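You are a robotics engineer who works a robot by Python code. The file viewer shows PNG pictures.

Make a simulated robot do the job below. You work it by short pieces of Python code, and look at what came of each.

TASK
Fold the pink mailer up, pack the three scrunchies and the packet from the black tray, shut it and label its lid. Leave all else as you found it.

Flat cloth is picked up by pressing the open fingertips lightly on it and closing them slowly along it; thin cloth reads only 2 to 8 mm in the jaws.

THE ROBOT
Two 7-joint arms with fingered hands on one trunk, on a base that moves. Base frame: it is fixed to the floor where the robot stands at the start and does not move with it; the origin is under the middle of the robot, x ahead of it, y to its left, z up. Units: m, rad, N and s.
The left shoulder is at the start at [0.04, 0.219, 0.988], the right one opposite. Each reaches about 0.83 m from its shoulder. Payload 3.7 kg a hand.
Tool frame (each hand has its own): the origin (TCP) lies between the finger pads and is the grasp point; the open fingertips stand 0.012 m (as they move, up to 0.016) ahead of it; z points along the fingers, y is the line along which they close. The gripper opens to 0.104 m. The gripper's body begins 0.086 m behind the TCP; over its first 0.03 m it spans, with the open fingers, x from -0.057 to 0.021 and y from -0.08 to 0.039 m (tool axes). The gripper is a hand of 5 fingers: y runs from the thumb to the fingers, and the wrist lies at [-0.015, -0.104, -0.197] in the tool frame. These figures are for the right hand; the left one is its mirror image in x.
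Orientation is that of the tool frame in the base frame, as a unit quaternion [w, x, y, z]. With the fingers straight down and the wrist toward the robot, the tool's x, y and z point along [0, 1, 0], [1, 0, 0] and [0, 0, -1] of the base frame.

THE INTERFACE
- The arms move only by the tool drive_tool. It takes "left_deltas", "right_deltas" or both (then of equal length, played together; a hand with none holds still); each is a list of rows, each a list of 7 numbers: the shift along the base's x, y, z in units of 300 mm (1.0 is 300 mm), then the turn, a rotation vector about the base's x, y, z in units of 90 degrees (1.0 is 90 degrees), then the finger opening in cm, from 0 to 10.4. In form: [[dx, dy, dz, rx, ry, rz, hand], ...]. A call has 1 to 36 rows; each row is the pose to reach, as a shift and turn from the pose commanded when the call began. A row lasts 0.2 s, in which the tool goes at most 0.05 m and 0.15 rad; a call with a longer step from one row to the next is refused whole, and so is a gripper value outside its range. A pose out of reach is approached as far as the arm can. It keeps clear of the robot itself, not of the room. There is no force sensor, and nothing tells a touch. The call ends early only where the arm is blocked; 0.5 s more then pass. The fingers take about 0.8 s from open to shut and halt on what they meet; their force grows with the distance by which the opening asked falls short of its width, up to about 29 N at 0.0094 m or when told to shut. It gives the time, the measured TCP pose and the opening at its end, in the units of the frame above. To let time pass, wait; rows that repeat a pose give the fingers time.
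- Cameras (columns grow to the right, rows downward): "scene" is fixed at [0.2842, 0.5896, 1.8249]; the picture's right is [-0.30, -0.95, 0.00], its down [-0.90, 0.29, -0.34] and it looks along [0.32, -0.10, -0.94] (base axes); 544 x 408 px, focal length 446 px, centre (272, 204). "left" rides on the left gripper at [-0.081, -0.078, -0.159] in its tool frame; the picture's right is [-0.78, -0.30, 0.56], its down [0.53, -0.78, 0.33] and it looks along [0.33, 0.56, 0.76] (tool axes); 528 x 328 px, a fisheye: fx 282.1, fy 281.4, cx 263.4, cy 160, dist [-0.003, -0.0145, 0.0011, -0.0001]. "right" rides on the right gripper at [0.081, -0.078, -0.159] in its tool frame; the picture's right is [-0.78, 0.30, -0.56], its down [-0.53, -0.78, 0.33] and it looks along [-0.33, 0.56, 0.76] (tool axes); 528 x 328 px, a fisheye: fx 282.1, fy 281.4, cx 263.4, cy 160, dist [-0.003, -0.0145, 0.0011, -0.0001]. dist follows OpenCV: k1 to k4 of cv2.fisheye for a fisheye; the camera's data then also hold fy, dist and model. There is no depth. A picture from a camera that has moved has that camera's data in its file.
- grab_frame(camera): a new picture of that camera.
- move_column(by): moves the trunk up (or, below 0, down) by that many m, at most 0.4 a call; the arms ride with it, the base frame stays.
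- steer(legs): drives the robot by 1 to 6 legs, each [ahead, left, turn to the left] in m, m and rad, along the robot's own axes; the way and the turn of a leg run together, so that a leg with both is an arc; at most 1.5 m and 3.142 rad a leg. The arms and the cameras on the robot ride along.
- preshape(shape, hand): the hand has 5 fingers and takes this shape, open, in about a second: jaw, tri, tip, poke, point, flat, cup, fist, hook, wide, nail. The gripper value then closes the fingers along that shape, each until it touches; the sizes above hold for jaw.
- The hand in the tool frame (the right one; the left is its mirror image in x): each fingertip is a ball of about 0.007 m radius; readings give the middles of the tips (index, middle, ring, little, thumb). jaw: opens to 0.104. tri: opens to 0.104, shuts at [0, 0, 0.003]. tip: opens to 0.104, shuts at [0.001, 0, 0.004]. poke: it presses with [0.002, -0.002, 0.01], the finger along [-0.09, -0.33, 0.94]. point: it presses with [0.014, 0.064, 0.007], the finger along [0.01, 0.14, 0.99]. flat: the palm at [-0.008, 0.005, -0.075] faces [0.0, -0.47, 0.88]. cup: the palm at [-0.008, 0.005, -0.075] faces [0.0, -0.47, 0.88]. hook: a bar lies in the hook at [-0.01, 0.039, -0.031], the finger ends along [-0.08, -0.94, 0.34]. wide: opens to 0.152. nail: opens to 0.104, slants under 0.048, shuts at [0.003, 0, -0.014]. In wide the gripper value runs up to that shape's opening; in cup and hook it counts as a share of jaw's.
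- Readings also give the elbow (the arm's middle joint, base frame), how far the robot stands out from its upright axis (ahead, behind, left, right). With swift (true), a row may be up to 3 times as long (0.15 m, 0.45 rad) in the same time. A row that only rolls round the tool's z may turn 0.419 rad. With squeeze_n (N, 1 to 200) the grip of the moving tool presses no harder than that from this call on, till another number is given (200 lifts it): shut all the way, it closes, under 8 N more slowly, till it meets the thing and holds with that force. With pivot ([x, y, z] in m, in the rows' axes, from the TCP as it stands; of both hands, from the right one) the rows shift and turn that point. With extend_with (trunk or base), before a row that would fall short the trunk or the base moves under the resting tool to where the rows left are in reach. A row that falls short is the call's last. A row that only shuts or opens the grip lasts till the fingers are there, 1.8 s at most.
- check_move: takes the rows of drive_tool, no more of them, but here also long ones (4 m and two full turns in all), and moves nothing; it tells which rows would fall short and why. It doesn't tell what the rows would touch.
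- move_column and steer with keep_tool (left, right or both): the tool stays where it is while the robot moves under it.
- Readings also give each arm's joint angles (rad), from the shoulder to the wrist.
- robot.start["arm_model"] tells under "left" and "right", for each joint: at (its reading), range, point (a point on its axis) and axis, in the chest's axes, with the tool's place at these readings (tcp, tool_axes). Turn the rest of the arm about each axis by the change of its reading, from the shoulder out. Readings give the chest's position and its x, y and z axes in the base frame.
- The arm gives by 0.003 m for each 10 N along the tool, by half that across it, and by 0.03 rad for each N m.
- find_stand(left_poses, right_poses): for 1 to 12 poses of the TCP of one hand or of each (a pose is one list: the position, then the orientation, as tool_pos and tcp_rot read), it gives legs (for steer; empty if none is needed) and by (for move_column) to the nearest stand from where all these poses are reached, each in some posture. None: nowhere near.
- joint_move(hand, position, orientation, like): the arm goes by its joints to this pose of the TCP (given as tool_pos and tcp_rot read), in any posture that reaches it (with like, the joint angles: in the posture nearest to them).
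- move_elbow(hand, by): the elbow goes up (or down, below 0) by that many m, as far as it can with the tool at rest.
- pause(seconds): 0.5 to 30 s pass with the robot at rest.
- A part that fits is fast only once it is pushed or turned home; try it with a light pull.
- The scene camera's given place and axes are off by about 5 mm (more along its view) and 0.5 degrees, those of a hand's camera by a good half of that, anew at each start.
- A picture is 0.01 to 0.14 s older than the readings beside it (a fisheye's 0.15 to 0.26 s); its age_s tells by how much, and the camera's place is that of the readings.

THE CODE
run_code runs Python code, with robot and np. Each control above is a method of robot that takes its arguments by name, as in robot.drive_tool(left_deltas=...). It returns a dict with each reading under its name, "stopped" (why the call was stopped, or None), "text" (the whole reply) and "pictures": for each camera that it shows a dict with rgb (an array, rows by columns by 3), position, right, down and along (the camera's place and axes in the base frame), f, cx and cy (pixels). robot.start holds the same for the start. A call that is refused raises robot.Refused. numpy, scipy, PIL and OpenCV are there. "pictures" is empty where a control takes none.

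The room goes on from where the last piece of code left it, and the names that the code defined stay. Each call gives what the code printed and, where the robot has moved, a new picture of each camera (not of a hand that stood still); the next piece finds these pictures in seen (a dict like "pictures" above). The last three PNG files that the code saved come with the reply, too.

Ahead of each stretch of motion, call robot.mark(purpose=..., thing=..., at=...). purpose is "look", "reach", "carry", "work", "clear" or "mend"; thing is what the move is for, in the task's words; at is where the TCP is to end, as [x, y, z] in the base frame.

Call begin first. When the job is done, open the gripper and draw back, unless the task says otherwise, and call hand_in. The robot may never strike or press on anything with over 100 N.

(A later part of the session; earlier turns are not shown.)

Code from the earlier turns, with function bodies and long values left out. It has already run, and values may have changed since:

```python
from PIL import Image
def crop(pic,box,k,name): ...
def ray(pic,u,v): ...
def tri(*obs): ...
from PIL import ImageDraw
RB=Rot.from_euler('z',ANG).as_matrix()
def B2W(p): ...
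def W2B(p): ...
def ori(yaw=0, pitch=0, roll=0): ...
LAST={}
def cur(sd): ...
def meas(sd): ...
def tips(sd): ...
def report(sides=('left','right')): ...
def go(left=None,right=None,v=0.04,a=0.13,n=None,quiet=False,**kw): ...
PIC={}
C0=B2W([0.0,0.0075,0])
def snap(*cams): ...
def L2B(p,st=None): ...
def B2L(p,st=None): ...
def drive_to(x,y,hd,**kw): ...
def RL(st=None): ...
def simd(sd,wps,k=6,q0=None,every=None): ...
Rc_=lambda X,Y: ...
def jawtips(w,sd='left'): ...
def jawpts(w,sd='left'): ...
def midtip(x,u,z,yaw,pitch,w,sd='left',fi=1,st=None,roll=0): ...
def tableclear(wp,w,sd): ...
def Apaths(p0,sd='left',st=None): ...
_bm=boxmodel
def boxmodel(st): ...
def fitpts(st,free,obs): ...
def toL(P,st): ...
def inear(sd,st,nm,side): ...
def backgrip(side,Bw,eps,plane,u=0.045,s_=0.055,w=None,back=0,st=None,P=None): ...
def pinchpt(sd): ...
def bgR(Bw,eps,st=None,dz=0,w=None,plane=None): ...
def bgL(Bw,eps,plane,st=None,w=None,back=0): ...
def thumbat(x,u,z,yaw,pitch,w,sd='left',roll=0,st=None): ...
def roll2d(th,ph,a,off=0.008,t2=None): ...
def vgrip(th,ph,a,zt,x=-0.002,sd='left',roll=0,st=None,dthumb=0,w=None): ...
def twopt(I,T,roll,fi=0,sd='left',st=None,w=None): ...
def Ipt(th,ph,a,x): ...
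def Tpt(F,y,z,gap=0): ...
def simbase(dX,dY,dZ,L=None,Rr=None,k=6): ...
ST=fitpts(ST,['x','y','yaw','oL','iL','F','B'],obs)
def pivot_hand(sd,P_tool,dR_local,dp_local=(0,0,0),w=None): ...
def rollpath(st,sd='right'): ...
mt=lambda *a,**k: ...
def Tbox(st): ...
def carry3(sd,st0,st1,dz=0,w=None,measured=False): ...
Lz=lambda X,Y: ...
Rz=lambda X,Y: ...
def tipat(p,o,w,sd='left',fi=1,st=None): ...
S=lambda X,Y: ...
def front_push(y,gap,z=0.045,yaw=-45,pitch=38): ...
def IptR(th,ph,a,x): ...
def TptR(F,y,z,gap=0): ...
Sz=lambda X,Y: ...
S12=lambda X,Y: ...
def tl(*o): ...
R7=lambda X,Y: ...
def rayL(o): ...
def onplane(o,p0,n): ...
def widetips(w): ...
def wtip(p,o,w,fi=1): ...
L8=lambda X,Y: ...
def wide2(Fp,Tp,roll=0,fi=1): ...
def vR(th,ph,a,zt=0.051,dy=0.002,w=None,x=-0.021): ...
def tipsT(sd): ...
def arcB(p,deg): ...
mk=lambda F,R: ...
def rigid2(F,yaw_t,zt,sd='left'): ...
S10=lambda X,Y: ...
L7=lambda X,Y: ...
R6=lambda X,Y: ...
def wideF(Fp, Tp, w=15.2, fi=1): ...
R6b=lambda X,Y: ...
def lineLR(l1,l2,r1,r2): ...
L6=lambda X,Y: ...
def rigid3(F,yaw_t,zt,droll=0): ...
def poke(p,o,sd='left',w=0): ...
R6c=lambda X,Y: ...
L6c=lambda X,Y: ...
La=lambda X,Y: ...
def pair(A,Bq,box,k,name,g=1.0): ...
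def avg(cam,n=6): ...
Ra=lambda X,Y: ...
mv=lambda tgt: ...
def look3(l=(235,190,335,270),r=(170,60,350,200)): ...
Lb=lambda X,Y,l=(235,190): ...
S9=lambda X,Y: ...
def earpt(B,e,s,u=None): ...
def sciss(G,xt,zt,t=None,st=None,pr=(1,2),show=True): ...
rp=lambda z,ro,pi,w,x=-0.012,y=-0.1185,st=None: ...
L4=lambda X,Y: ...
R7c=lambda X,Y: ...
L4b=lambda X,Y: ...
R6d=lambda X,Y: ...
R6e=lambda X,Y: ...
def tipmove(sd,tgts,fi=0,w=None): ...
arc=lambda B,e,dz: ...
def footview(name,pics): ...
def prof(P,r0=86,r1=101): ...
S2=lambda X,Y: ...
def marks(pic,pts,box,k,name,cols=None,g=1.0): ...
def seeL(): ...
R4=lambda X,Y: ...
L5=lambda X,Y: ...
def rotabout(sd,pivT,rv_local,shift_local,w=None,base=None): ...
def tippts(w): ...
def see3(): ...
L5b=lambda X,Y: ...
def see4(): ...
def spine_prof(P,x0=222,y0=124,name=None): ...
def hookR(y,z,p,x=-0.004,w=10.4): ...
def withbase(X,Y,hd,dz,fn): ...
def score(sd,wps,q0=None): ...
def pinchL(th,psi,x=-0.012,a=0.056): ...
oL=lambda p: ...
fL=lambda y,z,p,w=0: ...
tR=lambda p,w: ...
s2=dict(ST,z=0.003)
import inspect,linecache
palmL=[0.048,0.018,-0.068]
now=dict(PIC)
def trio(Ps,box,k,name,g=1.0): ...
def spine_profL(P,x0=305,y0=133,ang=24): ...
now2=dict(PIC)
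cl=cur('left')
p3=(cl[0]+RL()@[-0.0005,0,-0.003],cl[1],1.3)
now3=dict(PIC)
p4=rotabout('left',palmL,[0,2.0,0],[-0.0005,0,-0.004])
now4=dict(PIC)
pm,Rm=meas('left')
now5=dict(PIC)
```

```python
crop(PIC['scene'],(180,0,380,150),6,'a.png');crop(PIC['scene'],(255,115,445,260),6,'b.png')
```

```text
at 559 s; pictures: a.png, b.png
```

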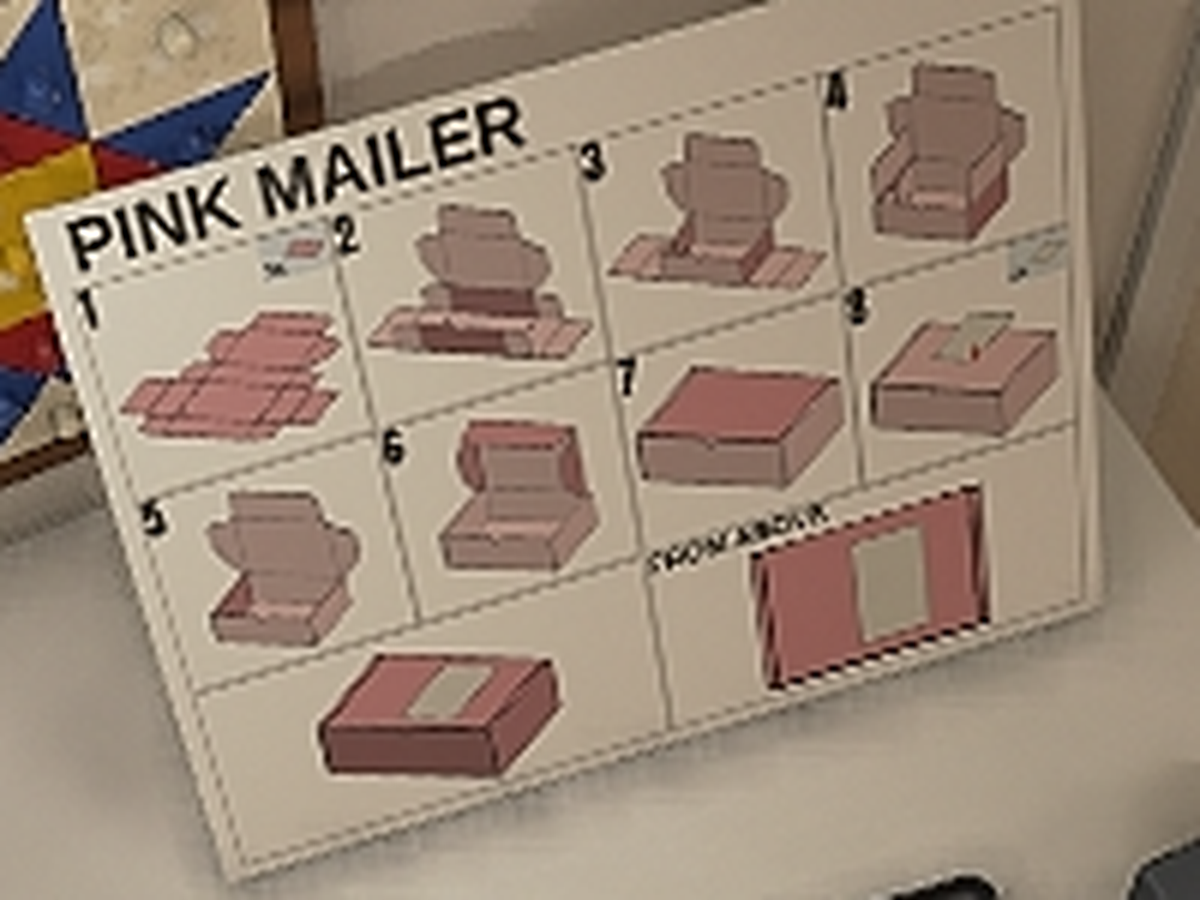

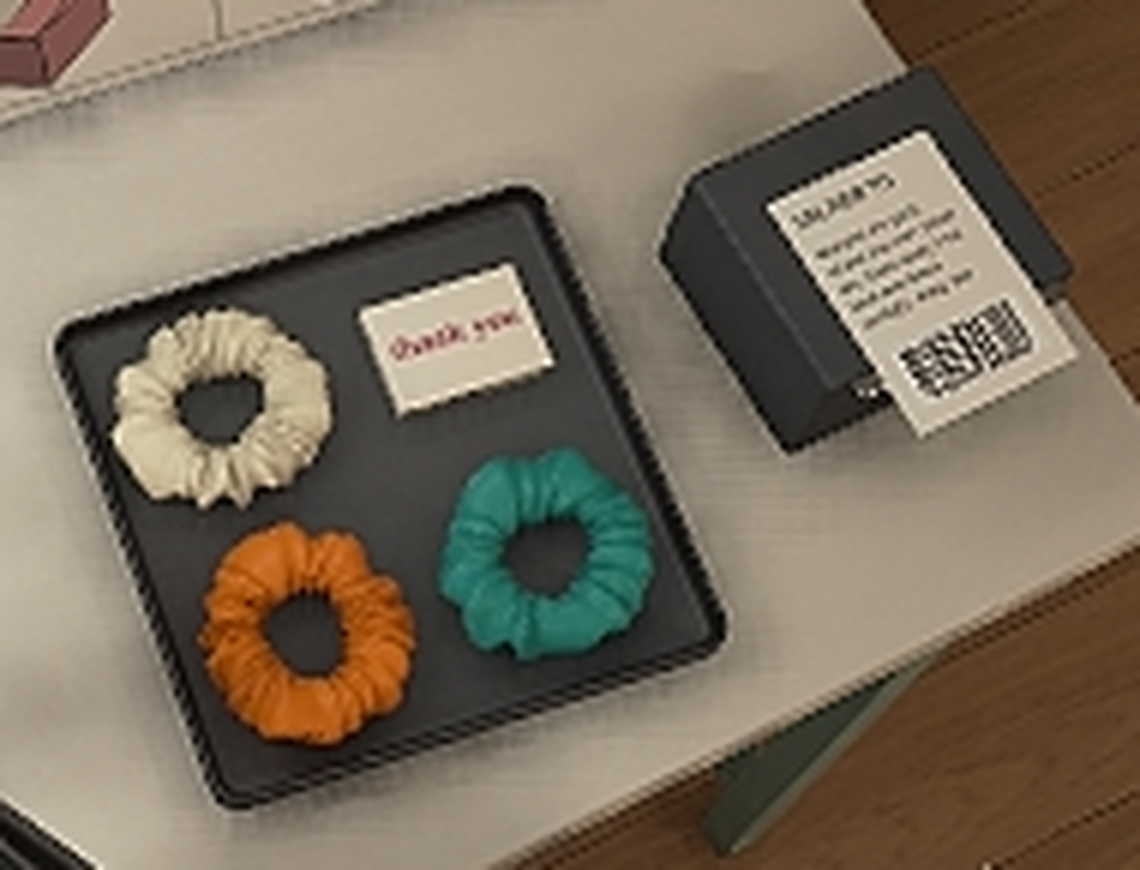

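```python
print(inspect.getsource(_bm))
def onz(pic,u,v,z):
    o,d=ray(pic,u,v);o=W2B(o);d=RB.T@d;return o+d*(z-o[2])/d[2]
sc0=PIC['scene']
T6=lambda X,Y:(sc0,255+X/6,115+Y/6)
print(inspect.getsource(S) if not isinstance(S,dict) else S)
for nm,c in (('cream',(221,408)),('orange',(306,632)),('teal',(547,555))):
    print(nm,onz(*T6(*c),0.015).round(4))
for nm,pts in (('cream',[(113,420),(331,400),(225,308),(222,505),(177,412),(265,405)]),('orange',[(202,640),(414,630),(290,524),(320,744),(263,635),(347,628)]),('teal',[(440,570),(653,550),(540,452),(550,655),(505,560),(592,552)])):
    P=np.array([onz(*T6(*p),0.015) for p in pts]);print(nm,np.linalg.norm(P[0]-P[1]).round(3),np.linalg.norm(P[2]-P[3]).round(3),np.linalg.norm(P[4]-P[5]).round(3))
print('packet',np.array([onz(*T6(*p),0.016) for p in [(359,307),(513,264),(554,363),(398,413)]]).round(4))
print('label',np.array([onz(*T6(*p),0.079) for p in [(767,203),(922,129),(1079,355),(922,436)]]).round(4))
# flap outline on the lid plane
M=boxmodel(s2);pl=M['lid'];n=np.cross(pl[1]-pl[0],pl[2]-pl[1]);n/=np.linalg.norm(n)
for p in [(338,358),(185,360),(137,325),(240,262),(203,215),(210,200),(610,55),(632,62),(652,105),(800,95),(812,140),(790,178),(735,213)]:
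    o,d=ray(*S(*p));o=W2B(o);d=RB.T@d;q=o+d*((pl[0]-o)@n)/(d@n);print(p,B2L(q).round(3))
print(B2L(M['dL']).round(3),B2L(M['lid']).round(3),ST)
```

```text
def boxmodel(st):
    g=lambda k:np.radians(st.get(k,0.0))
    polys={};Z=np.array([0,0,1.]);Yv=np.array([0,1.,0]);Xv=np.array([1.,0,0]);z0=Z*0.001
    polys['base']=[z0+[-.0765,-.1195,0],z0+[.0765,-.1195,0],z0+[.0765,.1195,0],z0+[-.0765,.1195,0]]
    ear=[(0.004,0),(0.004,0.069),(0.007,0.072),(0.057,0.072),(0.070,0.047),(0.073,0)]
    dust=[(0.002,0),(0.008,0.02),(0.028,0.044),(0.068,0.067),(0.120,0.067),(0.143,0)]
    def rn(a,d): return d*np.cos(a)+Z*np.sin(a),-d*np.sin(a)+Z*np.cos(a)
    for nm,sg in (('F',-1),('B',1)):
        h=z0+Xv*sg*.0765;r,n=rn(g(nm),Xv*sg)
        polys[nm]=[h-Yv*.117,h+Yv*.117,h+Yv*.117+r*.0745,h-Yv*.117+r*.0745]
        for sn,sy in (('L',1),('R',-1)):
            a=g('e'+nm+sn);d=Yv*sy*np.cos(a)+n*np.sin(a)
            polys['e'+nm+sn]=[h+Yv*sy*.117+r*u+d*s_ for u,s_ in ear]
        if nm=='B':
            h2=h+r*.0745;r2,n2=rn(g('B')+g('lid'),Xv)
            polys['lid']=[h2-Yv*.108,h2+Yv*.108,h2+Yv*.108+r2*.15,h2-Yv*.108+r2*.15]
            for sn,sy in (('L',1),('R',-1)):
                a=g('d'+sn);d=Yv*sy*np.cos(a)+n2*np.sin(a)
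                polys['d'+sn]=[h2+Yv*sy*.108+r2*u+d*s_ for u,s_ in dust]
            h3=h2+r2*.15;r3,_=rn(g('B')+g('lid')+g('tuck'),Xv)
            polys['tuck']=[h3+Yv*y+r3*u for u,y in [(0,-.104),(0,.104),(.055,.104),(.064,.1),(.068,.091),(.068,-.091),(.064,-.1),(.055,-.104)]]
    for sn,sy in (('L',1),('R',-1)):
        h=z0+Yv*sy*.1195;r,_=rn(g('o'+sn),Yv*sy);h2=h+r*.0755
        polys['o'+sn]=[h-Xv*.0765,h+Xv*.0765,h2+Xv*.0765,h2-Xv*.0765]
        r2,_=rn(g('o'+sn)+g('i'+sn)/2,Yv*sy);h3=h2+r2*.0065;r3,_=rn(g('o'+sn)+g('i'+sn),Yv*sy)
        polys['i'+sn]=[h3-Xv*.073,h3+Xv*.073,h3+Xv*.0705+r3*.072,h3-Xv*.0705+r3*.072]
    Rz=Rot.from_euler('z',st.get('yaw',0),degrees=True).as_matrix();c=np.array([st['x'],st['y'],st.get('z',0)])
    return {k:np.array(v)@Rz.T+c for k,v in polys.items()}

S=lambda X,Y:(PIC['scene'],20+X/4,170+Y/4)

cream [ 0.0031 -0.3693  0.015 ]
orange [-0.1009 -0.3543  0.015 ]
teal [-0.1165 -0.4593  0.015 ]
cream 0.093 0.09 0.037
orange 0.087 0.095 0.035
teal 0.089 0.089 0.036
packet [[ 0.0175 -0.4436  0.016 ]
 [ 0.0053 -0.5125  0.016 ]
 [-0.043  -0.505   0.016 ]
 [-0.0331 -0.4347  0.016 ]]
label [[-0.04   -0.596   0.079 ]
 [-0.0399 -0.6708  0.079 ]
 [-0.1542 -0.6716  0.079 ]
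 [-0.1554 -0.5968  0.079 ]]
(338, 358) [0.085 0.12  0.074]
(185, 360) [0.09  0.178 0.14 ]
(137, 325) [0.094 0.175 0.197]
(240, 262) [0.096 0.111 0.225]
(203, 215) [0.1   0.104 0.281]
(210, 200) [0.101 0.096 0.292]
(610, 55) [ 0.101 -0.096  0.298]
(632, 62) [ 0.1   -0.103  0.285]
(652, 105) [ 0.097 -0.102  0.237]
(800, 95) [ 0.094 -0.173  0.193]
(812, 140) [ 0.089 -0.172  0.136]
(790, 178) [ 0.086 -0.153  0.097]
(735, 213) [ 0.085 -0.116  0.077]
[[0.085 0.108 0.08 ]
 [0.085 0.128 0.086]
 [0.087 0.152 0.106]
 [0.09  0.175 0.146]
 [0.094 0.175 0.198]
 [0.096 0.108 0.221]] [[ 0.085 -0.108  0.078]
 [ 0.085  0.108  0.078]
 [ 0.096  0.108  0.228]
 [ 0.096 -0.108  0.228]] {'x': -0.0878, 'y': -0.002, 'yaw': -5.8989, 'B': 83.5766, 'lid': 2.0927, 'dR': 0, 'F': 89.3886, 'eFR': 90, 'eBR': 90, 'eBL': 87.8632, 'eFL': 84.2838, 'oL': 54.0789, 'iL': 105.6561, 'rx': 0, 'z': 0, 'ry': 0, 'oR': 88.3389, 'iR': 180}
at 559 s; pictures: none, as the robot has not moved
```

```python
print({k:v for k,v in LAST.items() if k not in('text','pictures') and not k.startswith(('left','right'))})
print(robot.start['arm_model']['right'])
ST.update(oL=90,iL=180,eBL=90,eFL=90,oR=90);s2=dict(ST,z=0.003)
def Lw(p,o,w=None): return (L2B(p),RL()@ori(*o),w)
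TR={'tray':[([0.03,-0.37,0.12],(0,15,0)),([0.03,-0.37,0.012],(0,15,0)),([-0.085,-0.46,0.012],(0,15,0)),([-0.015,-0.475,0.012],(-8,5,0))],
'place':[Lw([0.04,0.055,0.14],(25,15,0)),Lw([0.04,0.055,0.015],(25,15,0)),Lw([0.04,-0.055,0.015],(0,15,0))],
'flap':[Lw([0.11,-0.18,0.15],(70,25,8)),Lw([0.04,-0.13,0.16],(70,25,0)),Lw([-0.02,-0.13,0.13],(70,25,0))],
'tuck':[Lw([0.09,-0.03,0.28],(0,25,0)),Lw([0.04,-0.03,0.22],(0,70,0)),Lw([-0.09,-0.03,0.12],(0,60,0))],
'label':[([-0.20,-0.634,0.08],(0,70,0)),([-0.14,-0.634,0.079],(0,70,0)),Lw([-0.045,0,0.10],(0,60,0))]}
TL={'flap':[Lw([0.11,0.18,0.15],(-70,25,-8)),Lw([0.04,0.13,0.16],(-70,25,0)),Lw([-0.02,0.13,0.13],(-70,25,0))],
'stop':[Lw([0.10,0.10,0.05],(-70,25,-8))]}
def ev():
    return {k:tuple(map(float,score('right',[(w[0],w[1]) for w in v]))) for k,v in TR.items()},{k:tuple(map(float,score('left',[(w[0],w[1]) for w in v]))) for k,v in TL.items()}
TR={k:[(np.array(w[0],float),w[1] if np.ndim(w[1])==2 else ori(*w[1])) for w in v] for k,v in TR.items()}
for st_ in [(-0.60,-0.12,0,0),(-0.58,-0.15,0,0),(-0.56,-0.12,0,0),(-0.56,-0.12,-6,0),(-0.58,-0.08,-6,0),(-0.56,-0.15,5,0),(-0.56,-0.12,0,0.06)]:
    print(st_,withbase(*st_,ev))
```

```text
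{'stopped': None, 't': 558.7, 'trunk travel left (down, up)': [-0.339, 0.132], 'robot x, y, heading': [0.0042, 0.8017, -0.083], 'stands out': [0.6, 0.379, 0.472, 0.38], 'chest position': [0.0062, 0.8029, 1.1024], 'chest axes': [[0.9964, -0.0849, -0.0012], [0.0849, 0.9964, -0.001], [0.0013, 0.0009, 1.0]], 'arm_model': {'left': {'at': [1.33029, 2.20732, -1.22958, 1.49261, 2.11534, -1.2247, -0.72222], 'range': [[-1.15192, 2.96706], [-0.40143, 2.56563], [-2.56563, 2.56563], [0.03491, 2.51327], [-2.86234, 2.86234], [-2.00713, 2.00713], [-3.00197, 3.00197]], 'point': [[0.0405, 0.1479, 0.001], [0.0405, 0.2164, 0.0012], [-0.0144, 0.2929, 0.0149], [-0.1263, 0.4825, 0.0498], [-0.0671, 0.5559, 0.0671], [0.0859, 0.6795, 0.0982], [0.119, 0.6797, 0.0543]], 'axis': [[0.0, -1.0, -0.0028], [0.2388, -0.0027, 0.9711], [0.5771, -0.8038, -0.1441], [0.0363, 0.2016, -0.9788], [-0.7683, -0.6208, -0.1563], [0.5279, -0.7525, 0.3939], [-0.6013, -0.0035, 0.799]], 'slides': [False, False, False, False, False, False, False], 'tcp': [0.1902, 0.6653, -0.0992], 'tool_axes': [[0.0004, 1.0, 0.0047], [1.0, -0.0004, -0.0007], [-0.0007, 0.0047, -1.0]]}, 'right': {'at': [1.91969, 0.10001, -1.43257, 1.7736, -1.84202, 1.72945, -1.50901], 'range': [[-1.15192, 2.96706], [-0.40143, 2.56563], [-2.56563, 2.56563], [0.03491, 2.51327], [-2.86234, 2.86234], [-2.00713, 2.00713], [-3.00197, 3.00197]], 'point': [[0.0405, -0.1534, 0.0001], [0.0405, -0.2219, 0.0], [0.1295, -0.2315, 0.0322], [0.3381, -0.2342, 0.1109], [0.3431, -0.1398, 0.1271], [0.3146, 0.0563, 0.1458], [0.3477, 0.0565, 0.1019]], 'axis': [[0.0, -1.0, -0.0028], [0.3413, 0.0026, -0.9399], [0.9352, -0.1007, 0.3394], [-0.351, -0.1398, 0.9259], [-0.1434, 0.9852, 0.0943], [-0.7974, -0.0586, -0.6005], [0.6014, 0.0037, -0.7989]], 'slides': [False, False, False, False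, False, False, False], 'tcp': [0.4189, 0.0722, -0.0514], 'tool_axes': [[0.0003, 1.0, 0.0049], [1.0, -0.0003, -0.0005], [-0.0005, 0.0049, -1.0]]}}, 'taken': ''}
{'at': [1.91969, 0.10001, -1.43257, 1.7736, -1.84202, 1.72945, -1.50901], 'range': [[-1.15192, 2.96706], [-0.40143, 2.56563], [-2.56563, 2.56563], [0.03491, 2.51327], [-2.86234, 2.86234], [-2.00713, 2.00713], [-3.00197, 3.00197]], 'point': [[0.0405, -0.1534, 0.0001], [0.0405, -0.2219, 0.0], [0.1295, -0.2315, 0.0322], [0.3381, -0.2342, 0.1109], [0.3431, -0.1398, 0.1271], [0.3146, 0.0563, 0.1458], [0.3477, 0.0565, 0.1019]], 'axis': [[0.0, -1.0, -0.0028], [0.3413, 0.0026, -0.9399], [0.9352, -0.1007, 0.3394], [-0.351, -0.1398, 0.9259], [-0.1434, 0.9852, 0.0943], [-0.7974, -0.0586, -0.6005], [0.6014, 0.0037, -0.7989]], 'slides': [False, False, False, False, False, False, False], 'tcp': [0.4189, 0.0722, -0.0514], 'tool_axes': [[0.0003, 1.0, 0.0049], [1.0, -0.0003, -0.0005], [-0.0005, 0.0049, -1.0]]}
(-0.6, -0.12, 0, 0) ({'tray': (0.0, 1.52, 1.91, 1.22, 0.72), 'place': (0.0, 1.21, 1.47, 1.48, 1.12), 'flap': (0.0, 1.25, 1.92, 1.02, 0.68), 'tuck': (0.0, 1.42, 1.76, 1.86, 1.43), 'label': (0.0004, 1.52, 2.06, 0.98, 1.8)}, {'flap': (0.0195, 0.13, 1.43, 1.62, 1.56), 'stop': (0.0027, 0.14, 0.14, 1.5, 1.65)})
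(-0.58, -0.15, 0, 0) ({'tray': (0.0, 1.62, 2.01, 1.31, 0.74), 'place': (0.0, 1.17, 1.45, 1.52, 1.15), 'flap': (0.0, 1.37, 1.98, 0.98, 0.55), 'tuck': (0.0, 1.39, 1.68, 1.93, 1.42), 'label': (0.0002, 1.45, 2.12, 1.17, 1.79)}, {'flap': (0.0157, 0.13, 1.45, 1.69, 1.59), 'stop': (0.0, 0.39, 0.39, 1.48, 1.57)})
(-0.56, -0.12, 0, 0) ({'tray': (0.0, 1.7, 2.04, 1.3, 0.72), 'place': (0.0, 1.38, 1.62, 1.56, 1.08), 'flap': (0.0, 1.48, 2.08, 1.0, 0.55), 'tuck': (0.0, 1.57, 1.82, 1.95, 1.36), 'label': (0.0001, 1.6, 2.14, 0.98, 1.8)}, {'flap': (0.0001, 0.45, 1.61, 1.62, 1.43), 'stop': (0.0, 0.79, 0.79, 1.32, 1.39)})
(-0.56, -0.12, -6, 0) ({'tray': (0.0, 1.6, 1.97, 1.27, 0.64), 'place': (0.0, 1.27, 1.52, 1.51, 1.09), 'flap': (0.0, 1.35, 1.98, 1.02, 0.61), 'tuck': (0.0, 1.47, 1.77, 1.91, 1.41), 'label': (0.0002, 1.55, 2.09, 0.99, 1.8)}, {'flap': (0.0, 0.71, 1.69, 1.55, 1.35), 'stop': (0.0, 0.96, 0.96, 1.25, 1.36)})
(-0.58, -0.08, -6, 0) ({'tray': (0.0, 1.47, 1.83, 1.16, 0.59), 'place': (0.0, 1.33, 1.56, 1.46, 1.05), 'flap': (0.0, 1.21, 1.91, 1.08, 0.75), 'tuck': (0.0, 1.52, 1.88, 1.82, 1.41), 'label': (0.0001, 1.38, 2.1, 1.23, 1.84)}, {'flap': (0.0, 0.68, 1.69, 1.5, 1.31), 'stop': (0.0, 0.9, 0.9, 1.22, 1.33)})
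(-0.56, -0.15, 5, 0) ({'tray': (0.0, 1.79, 2.14, 1.38, 0.76), 'place': (0.0, 1.35, 1.6, 1.6, 1.12), 'flap': (0.0, 1.58, 2.13, 0.96, 0.44), 'tuck': (0.0, 1.55, 1.75, 1.96, 1.35), 'label': (0.0002, 1.54, 2.19, 1.13, 1.8)}, {'flap': (0.0144, 0.13, 1.46, 1.69, 1.58), 'stop': (0.0, 0.43, 0.43, 1.47, 1.55)})
(-0.56, -0.12, 0, 0.06) ({'tray': (0.0, 1.57, 1.91, 1.18, 0.6), 'place': (0.0, 1.24, 1.49, 1.36, 1.06), 'flap': (0.0, 1.42, 2.0, 0.92, 0.68), 'tuck': (0.0, 1.6, 1.72, 1.74, 1.44), 'label': (0.0001, 1.38, 1.95, 1.08, 1.55)}, {'flap': (0.0012, 0.15, 1.54, 1.65, 1.65), 'stop': (0.0, 0.55, 0.55, 1.35, 1.58)})
at 559 s; pictures: none, as the robot has not moved
```

```python
cl=cur('left');cr=cur('right')
Lw1=[(cl[0]+[0,0,0.012],cl[1],3.2),Lw([-0.034,0.119,0.10],(-88,14,-12),3.5),Lw([-0.02,0.20,0.15],(-72,25,-6),3.5)]
Rw1=[(cr[0]+[0,0,0.016],cr[1],0.3),Lw([-0.014,-0.02,0.11],(82,6,0),1.0),Lw([-0.02,-0.14,0.15],(40,6,0),3.0)]
simd('left',Lw1);simd('right',Rw1)
robot.mark(purpose='clear',thing='pink mailer',at=list(map(float,B2W(Lw1[-1][0]))))
go(left=Lw1,right=Rw1,v=[0.01,0.03,0.04],a=0.14,n=[2,3,3])
snap('scene','left','right')
crop(PIC['left'],(0,0,528,328),2,'a.png');crop(PIC['right'],(0,0,528,328),2,'b.png');crop(PIC['scene'],(20,170,320,388),4,'c.png')
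```

```text
left [-0.111  0.115  0.037] [ 1.02  0.66 -1.11  1.28  2.   -1.25 -0.97] e 0.0 elb [-0.25  0.44  0.21] wr [-0.03  0.25  0.2 ]
left [-0.109  0.12   0.1  ] [ 1.06  0.78 -1.06  1.5   1.98 -1.17 -0.81] e 0.0 elb [-0.26  0.47  0.24] wr [-0.05  0.27  0.26]
left [-0.087  0.199  0.15 ] [ 0.89  1.13 -0.89  1.73  2.12 -0.87 -0.83] e 0.0 elb [-0.32  0.56  0.26] wr [-0.1   0.38  0.28]
right [-0.104 -0.007  0.025] [ 1.07  0.32 -1.11  1.16  1.66 -1.22 -1.07] e 0.0 elb [-0.37 -0.25  0.2 ] wr [-0.11 -0.13  0.21]
right [-0.104 -0.02   0.11 ] [ 1.18  0.4  -1.07  1.33  1.66 -1.26 -0.81] e 0.0 elb [-0.37 -0.28  0.24] wr [-0.12 -0.14  0.3 ]
right [-0.122 -0.139  0.15 ] [ 1.15  0.79 -1.01  1.76  1.31 -1.11  0.01] e 0.0 elb [-0.46 -0.37  0.26] wr [-0.22 -0.22  0.34]
>> left joints allow a turn about the tool's z of: [2.618, -3.142]
>> right joints allow a turn about the tool's z of: [2.967, -2.793]
t 561.9 stopped None
left p [-0.0867  0.1984  0.1498] err [ 0.0004 -0.0006 -0.0002] rot err [ 0.1 -0.1 -0. ] w 0.035 q [ 0.89  1.12 -0.88  1.74  2.1  -0.87 -0.81] elbow [-0.32  0.56  0.26]
right p [-0.1205 -0.1393  0.154 ] err [ 0.0016 -0.0001  0.004 ] rot err [ 0.1 -0.1  0.3] w 0.0289 q [ 1.16  0.8  -1.01  1.76  1.33 -1.11 -0.  ] elbow [-0.46 -0.36  0.26]
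at 562 s; pictures: scene, right, left, a.png, b.png, c.png
```

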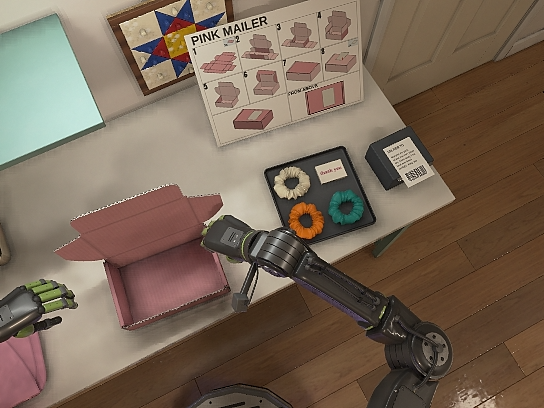

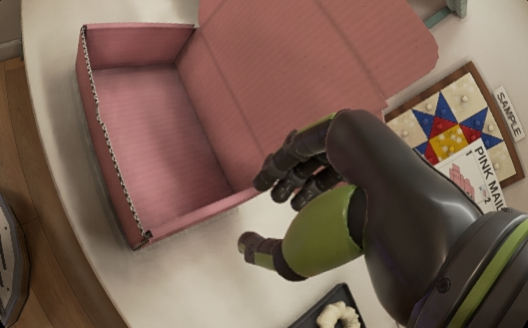

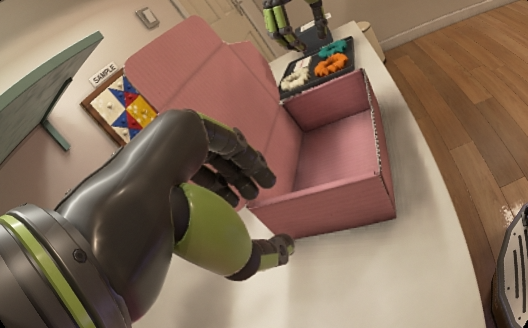

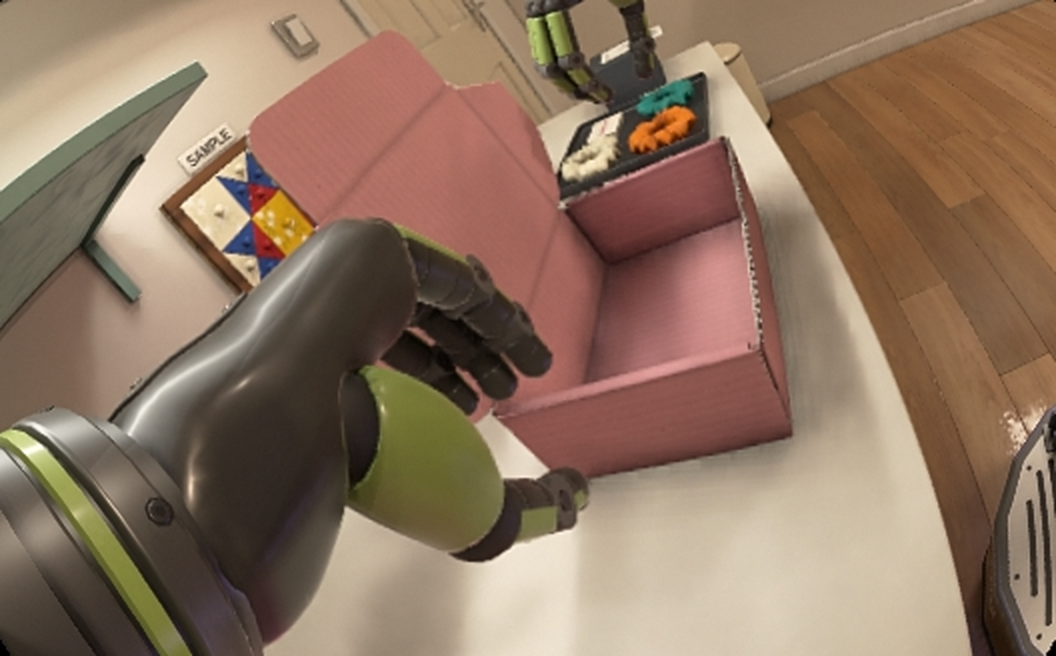

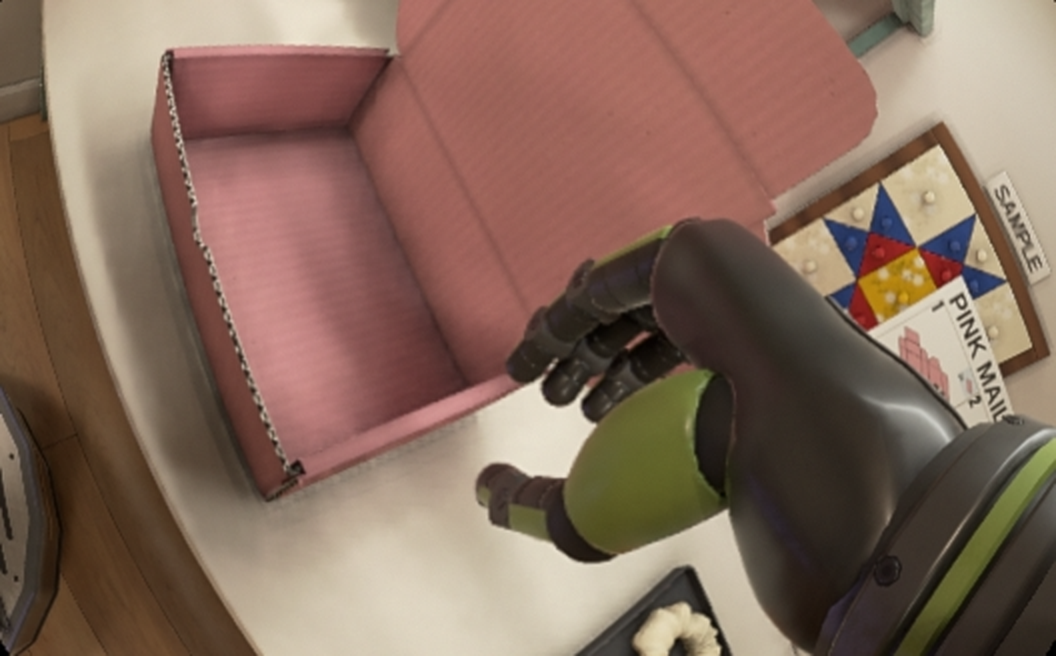

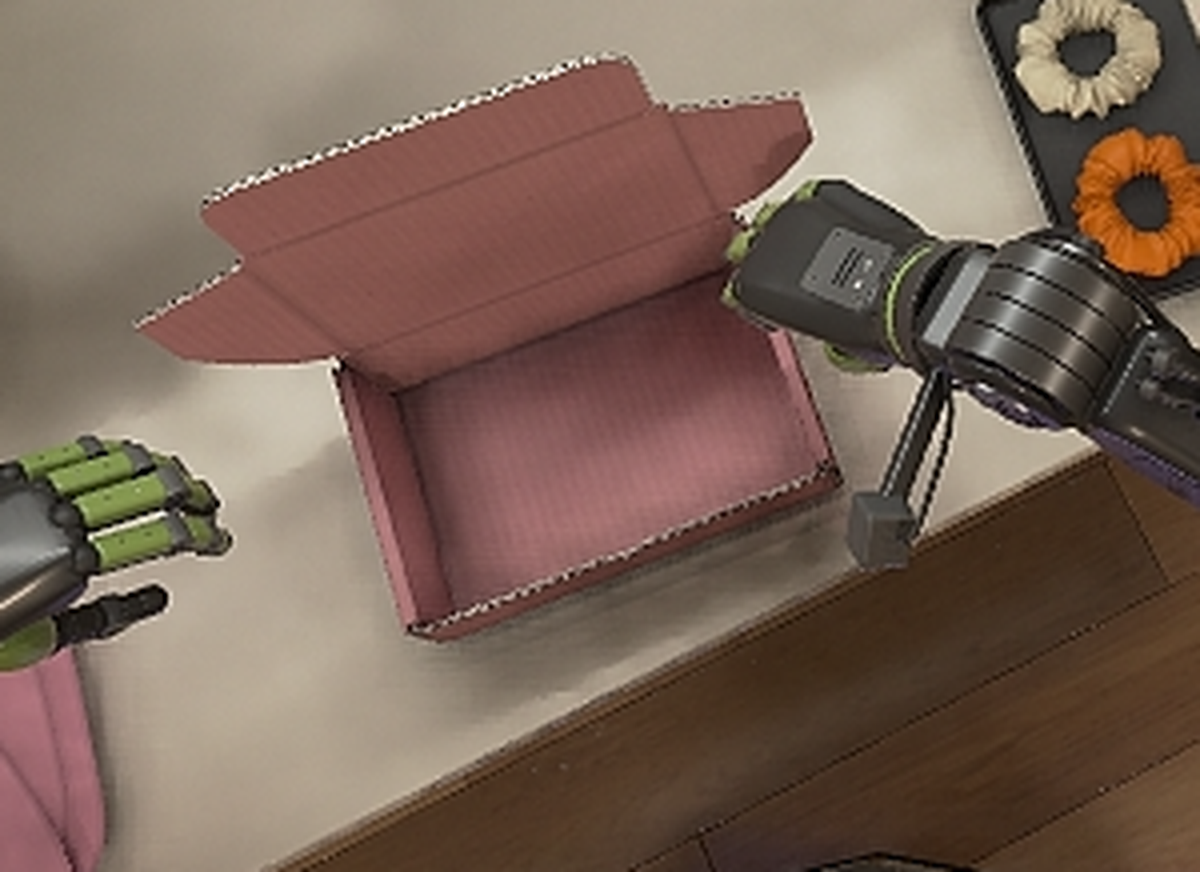

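```python
box0=dict(PIC)
robot.mark(purpose='reach',thing='cream scrunchie',at=list(map(float,B2W([0.02,-0.395,0.013]))))
go(right=[([-0.125,-0.24,0.13],(-25,4,0),4.0)],v=0.045,a=0.145,quiet=True)
drive_to(-0.575,-0.085,-6,keep_tool='left')
report()
snap('scene','left','right')
crop(PIC['left'],(0,0,528,328),2,'a.png');crop(PIC['right'],(0,0,528,328),2,'b.png')
```

```text
>> right joints allow a turn about the tool's z of: [2.269, -3.491]
None [-0.5776 -0.089 ] -5.776844788241226
t 568.8 stopped None
left p [-0.0908  0.1975  0.1497] err [0. 0. 0.] rot err [0. 0. 0.] w 0.035 q [ 0.79  1.25 -0.75  1.44  2.4  -1.28 -1.25] elbow [-0.39  0.41  0.28]
right p [-0.0507 -0.3743  0.1314] err [0. 0. 0.] rot err [0. 0. 0.] w 0.0384 q [ 1.11  0.84 -1.04  1.88  0.69 -1.48  1.07] elbow [-0.38 -0.55  0.25]
at 569 s; pictures: scene, right, left, a.png, b.png
```

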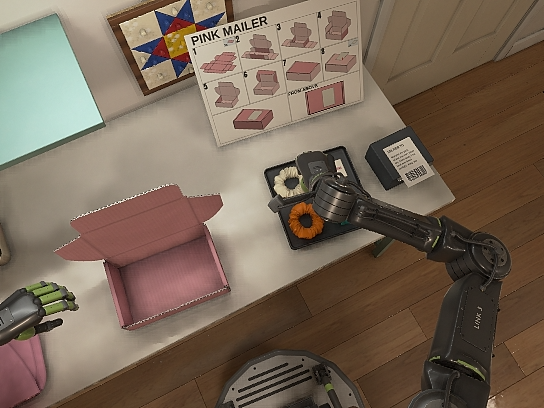

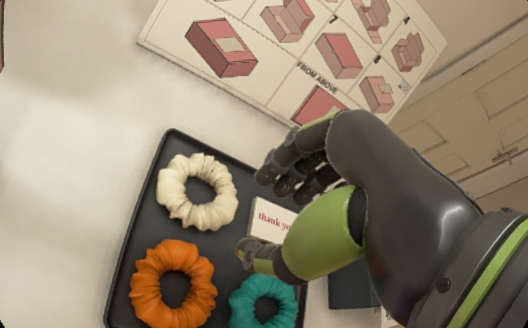

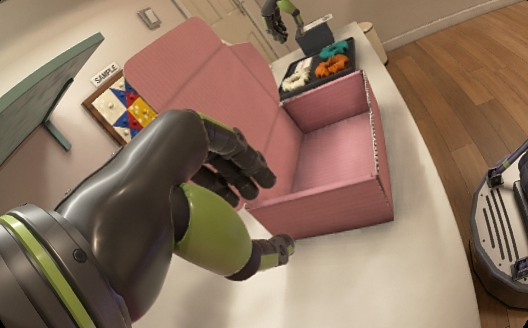

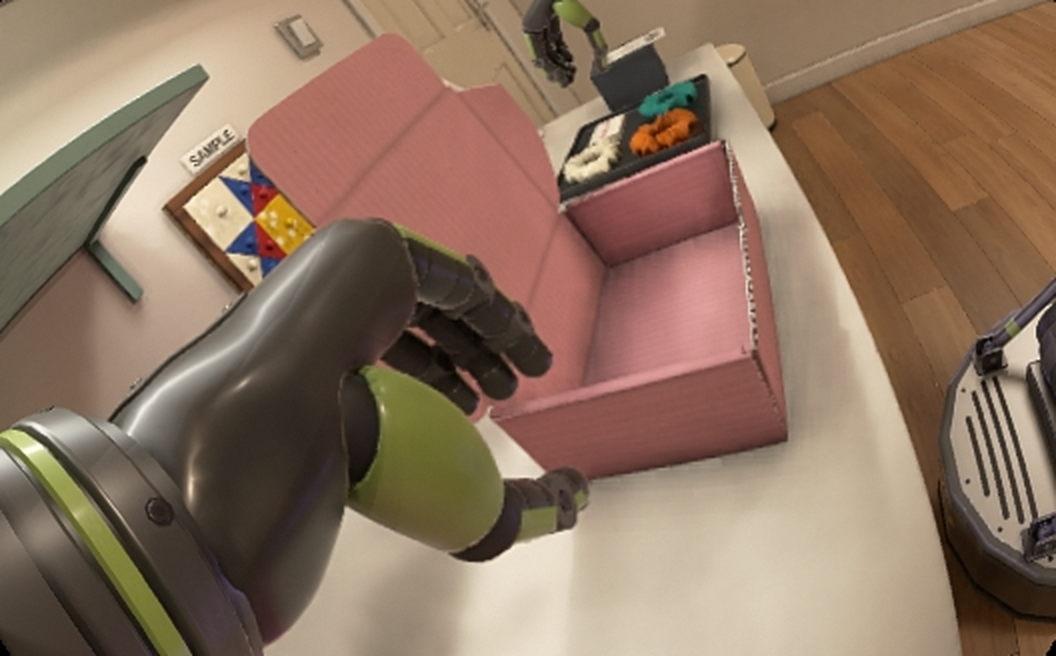

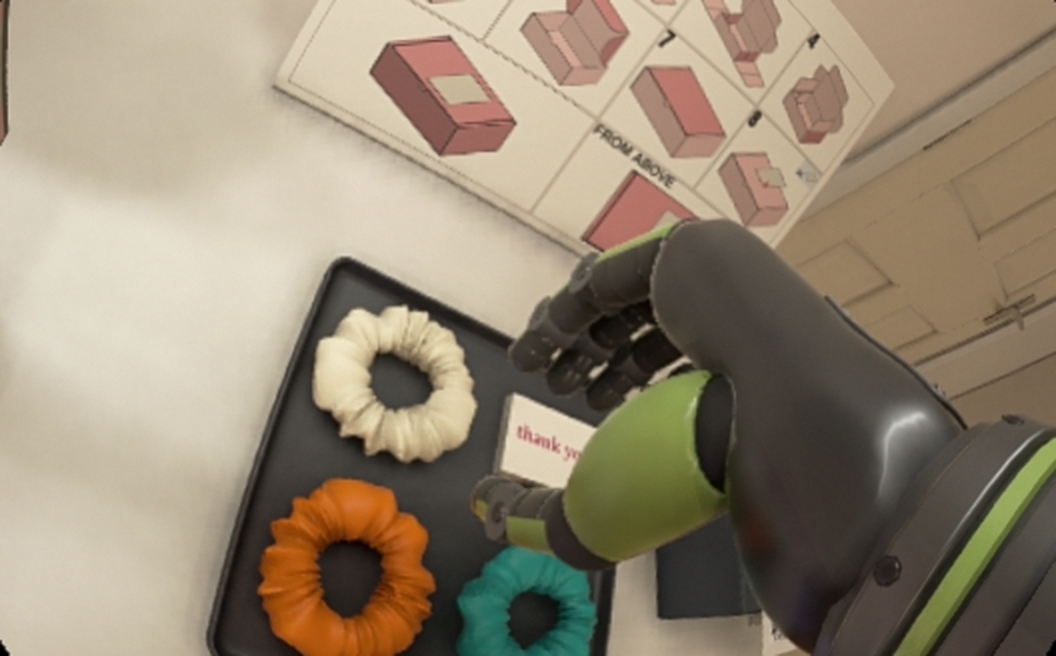

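```python
tr0=dict(PIC)
Rt=lambda X,Y:(tr0['right'],X/2-.5,Y/2-.5)
for nm,a,b in (('cream',(221,408),(398,382)),('orange',(306,632),(349,577)),('teal',(547,555),(531,617)),('pk FL',(359,307),(513,393)),('tray FL',(57,335),(341,258))):
    p,e=tri(T6(*a),Rt(*b));print(nm,W2B(p).round(4),e,onz(*Rt(*b),0.015).round(4))
def rect(pic,c,half,z,k,name,pts=[]):
    n=int(2*half*k);Xs=c[0]+half-np.arange(n)/k;Ys=c[1]+half-np.arange(n)/k
    G=np.stack(np.meshgrid(Xs,Ys,indexing='ij'),-1).reshape(-1,2);Wp=np.c_[G,np.full(len(G),z)]@RB.T+C0
    q=Wp-np.array(pic['position']);x,y,zz=q@np.array(pic['right']),q@np.array(pic['down']),q@np.array(pic['along'])
    if pic.get('model')=='fisheye':
        r=np.hypot(x,y);th=np.arctan2(r,zz);kk=pic['dist'];td=th*(1+kk[0]*th**2+kk[1]*th**4+kk[2]*th**6+kk[3]*th**8)
        u=pic['cx']+pic['f']*td*x/r;v=pic['cy']+pic['fy']*td*y/r
    else: u=pic['cx']+pic['f']*x/zz-.5;v=pic['cy']+pic['f']*y/zz-.5
    import cv2
    im=cv2.remap(pic['rgb'],u.reshape(n,n).astype('float32'),v.reshape(n,n).astype('float32'),cv2.INTER_CUBIC)
    im=Image.fromarray(im);d=ImageDraw.Draw(im)
    for p in pts:
        yy=(c[0]+half-p[0])*k;xx=(c[1]+half-p[1])*k;r_=p[2]*k if len(p)>2 else 3
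        d.ellipse([xx-r_,yy-r_,xx+r_,yy+r_],outline='cyan',width=1)
    im.save(name)
print(np.allclose(B2W([0.1,0.2,0.3]),RB@[0.1,0.2,0.3]+C0))
def band(c,yaw,z=0.0135,r=0.031,pitch=4,roll=0,w=4.0):
    return (np.array([c[0]+r*np.cos(np.radians(yaw)),c[1]+r*np.sin(np.radians(yaw)),z]),ori(yaw,pitch,roll),w)
g=band((0.003,-0.369),-52);tp=g[0]+jawtips(4.0,'right')@g[1].T;print(tp.round(4))
rect(tr0['right'],(-0.05,-0.41),0.15,0.015,3300,'a.png',[(p[0],p[1],0.007) for p in tp])
rect(sc0,(-0.05,-0.41),0.15,0.015,3300,'b.png',[(p[0],p[1],0.007) for p in tp])
crop(tr0['left'],(270,30,370,110),10,'c.png')
```

```text
cream [-0.0026 -0.3669  0.028 ] [0.0012, 0.0012] [ 0.0019 -0.3722  0.015 ]
orange [-0.1061 -0.35    0.0365] [0.0002, 0.0002] [-0.1054 -0.357   0.015 ]
teal [-0.1193 -0.4557  0.0267] [0.0001, 0.0001] [-0.1196 -0.464   0.015 ]
pk FL [ 0.0132 -0.4421  0.0225] [0.0019, 0.0019] [ 0.0148 -0.4472  0.015 ]
tray FL [ 0.0632 -0.3237  0.0187] [0.002, 0.002] [ 0.0657 -0.3265  0.015 ]
True
[[ 0.0435 -0.4112  0.0119]
 [ 0.0302 -0.4216  0.0114]
 [ 0.0176 -0.4324  0.0155]
 [ 0.0052 -0.4408  0.0301]
 [ 0.005  -0.3716  0.0091]]
at 569 s; pictures: a.png, b.png, c.png
```

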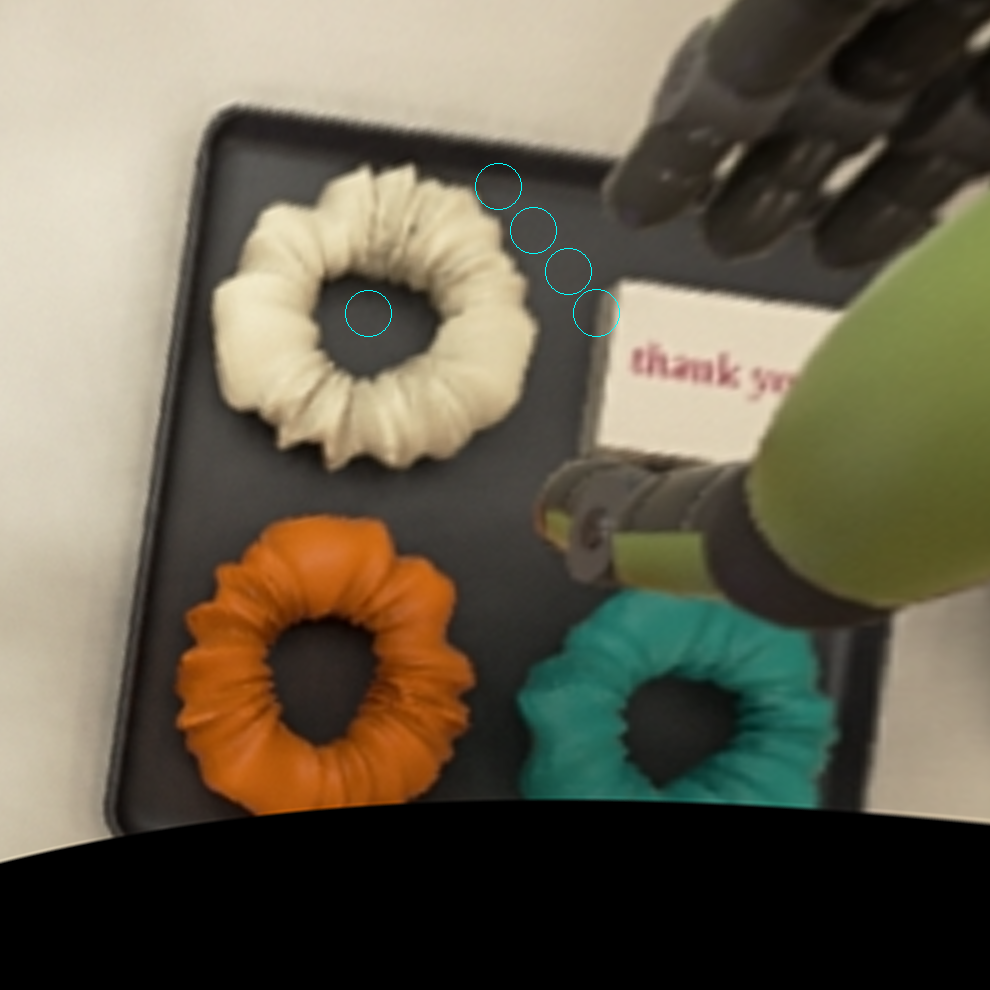

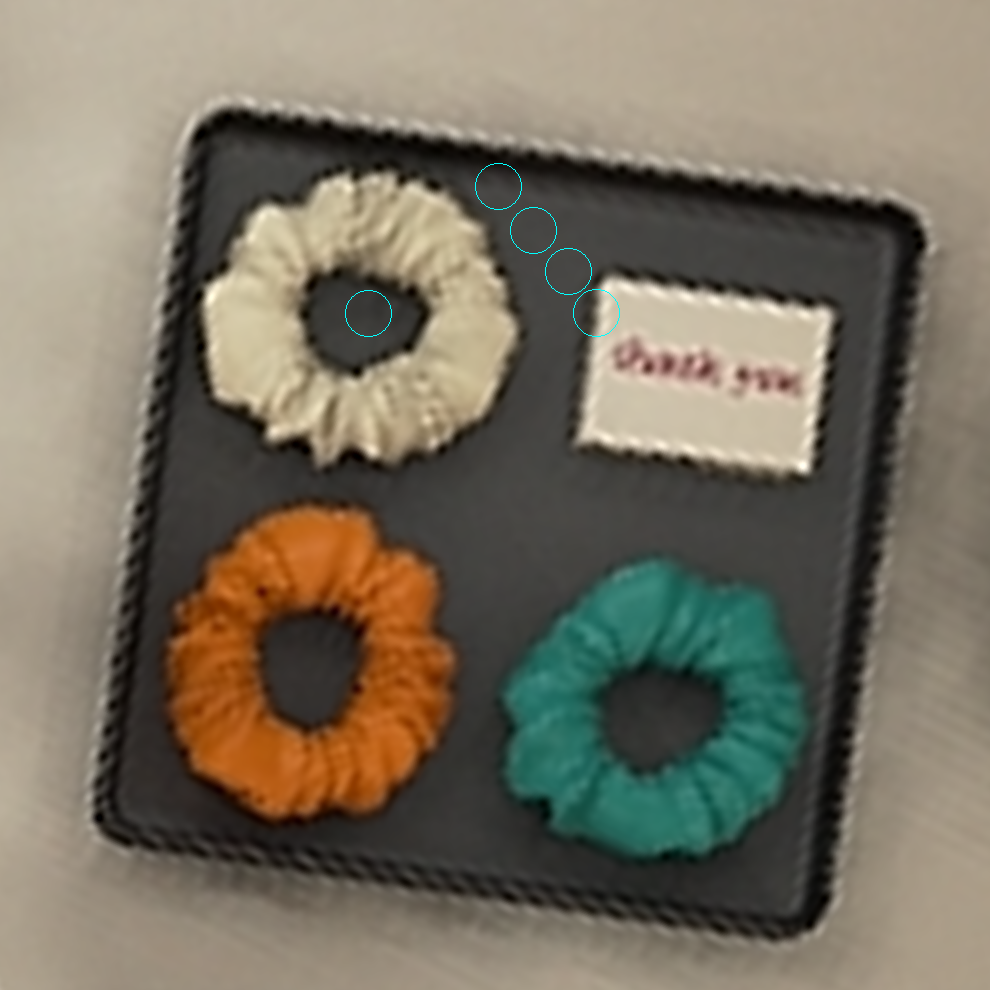

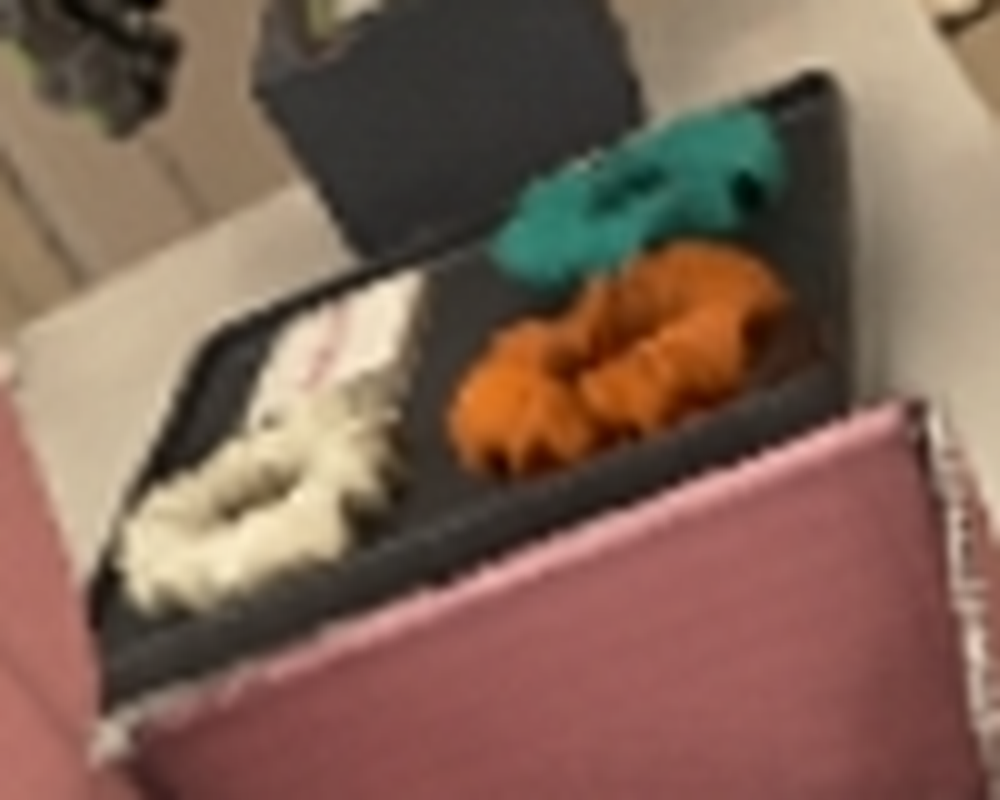

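```python
g=band((0.002,-0.371),-54,z=0.017,r=0.0325,pitch=2,w=4.1)
a1=(g[0]+[-0.004,0.001,0.045],g[1],4.1)
simd('right',[a1,g])
robot.mark(purpose='reach',thing='cream scrunchie',at=list(map(float,B2W(g[0]))))
go(right=[a1,g],v=[0.04,0.016],a=0.14,quiet=True)
snap('right');crop(PIC['right'],(100,40,420,300),3,'a.png')
go(right=[(g[0],g[1],0)],n=[1],squeeze_n=7)
print(tips('right').round(4).tolist())
snap('scene','right');crop(PIC['right'],(100,40,420,300),3,'b.png')
```

```text
right [ 0.017 -0.396  0.062] [ 1.12  0.49 -1.1   1.33  0.44 -1.66  1.48] e 0.0 elb [-0.31 -0.47  0.23] wr [-0.06 -0.32  0.26]
right [ 0.021 -0.397  0.017] [ 1.07  0.46 -1.13  1.25  0.41 -1.56  1.51] e 0.0 elb [-0.31 -0.46  0.21] wr [-0.06 -0.32  0.21]
>> right joints allow a turn about the tool's z of: [0.873, -2.269]
>> right joints allow a turn about the tool's z of: [0.873, -2.269]
t 572.2 stopped None
right p [ 0.0205 -0.3986  0.0195] err [-0.0006 -0.0013  0.0025] rot err [-0.1 -0.1  0.2] w 0.0059 q [ 1.07  0.47 -1.12  1.25  0.4  -1.56  1.5 ] elbow [-0.32 -0.46  0.21]
[[0.0311, -0.4032, 0.0164], [0.0171, -0.4119, 0.0158], [0.0036, -0.422, 0.0195], [-0.0069, -0.4331, 0.0318], [0.0092, -0.3853, 0.0149]]
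at 573 s; pictures: scene, right, a.png, b.png
```

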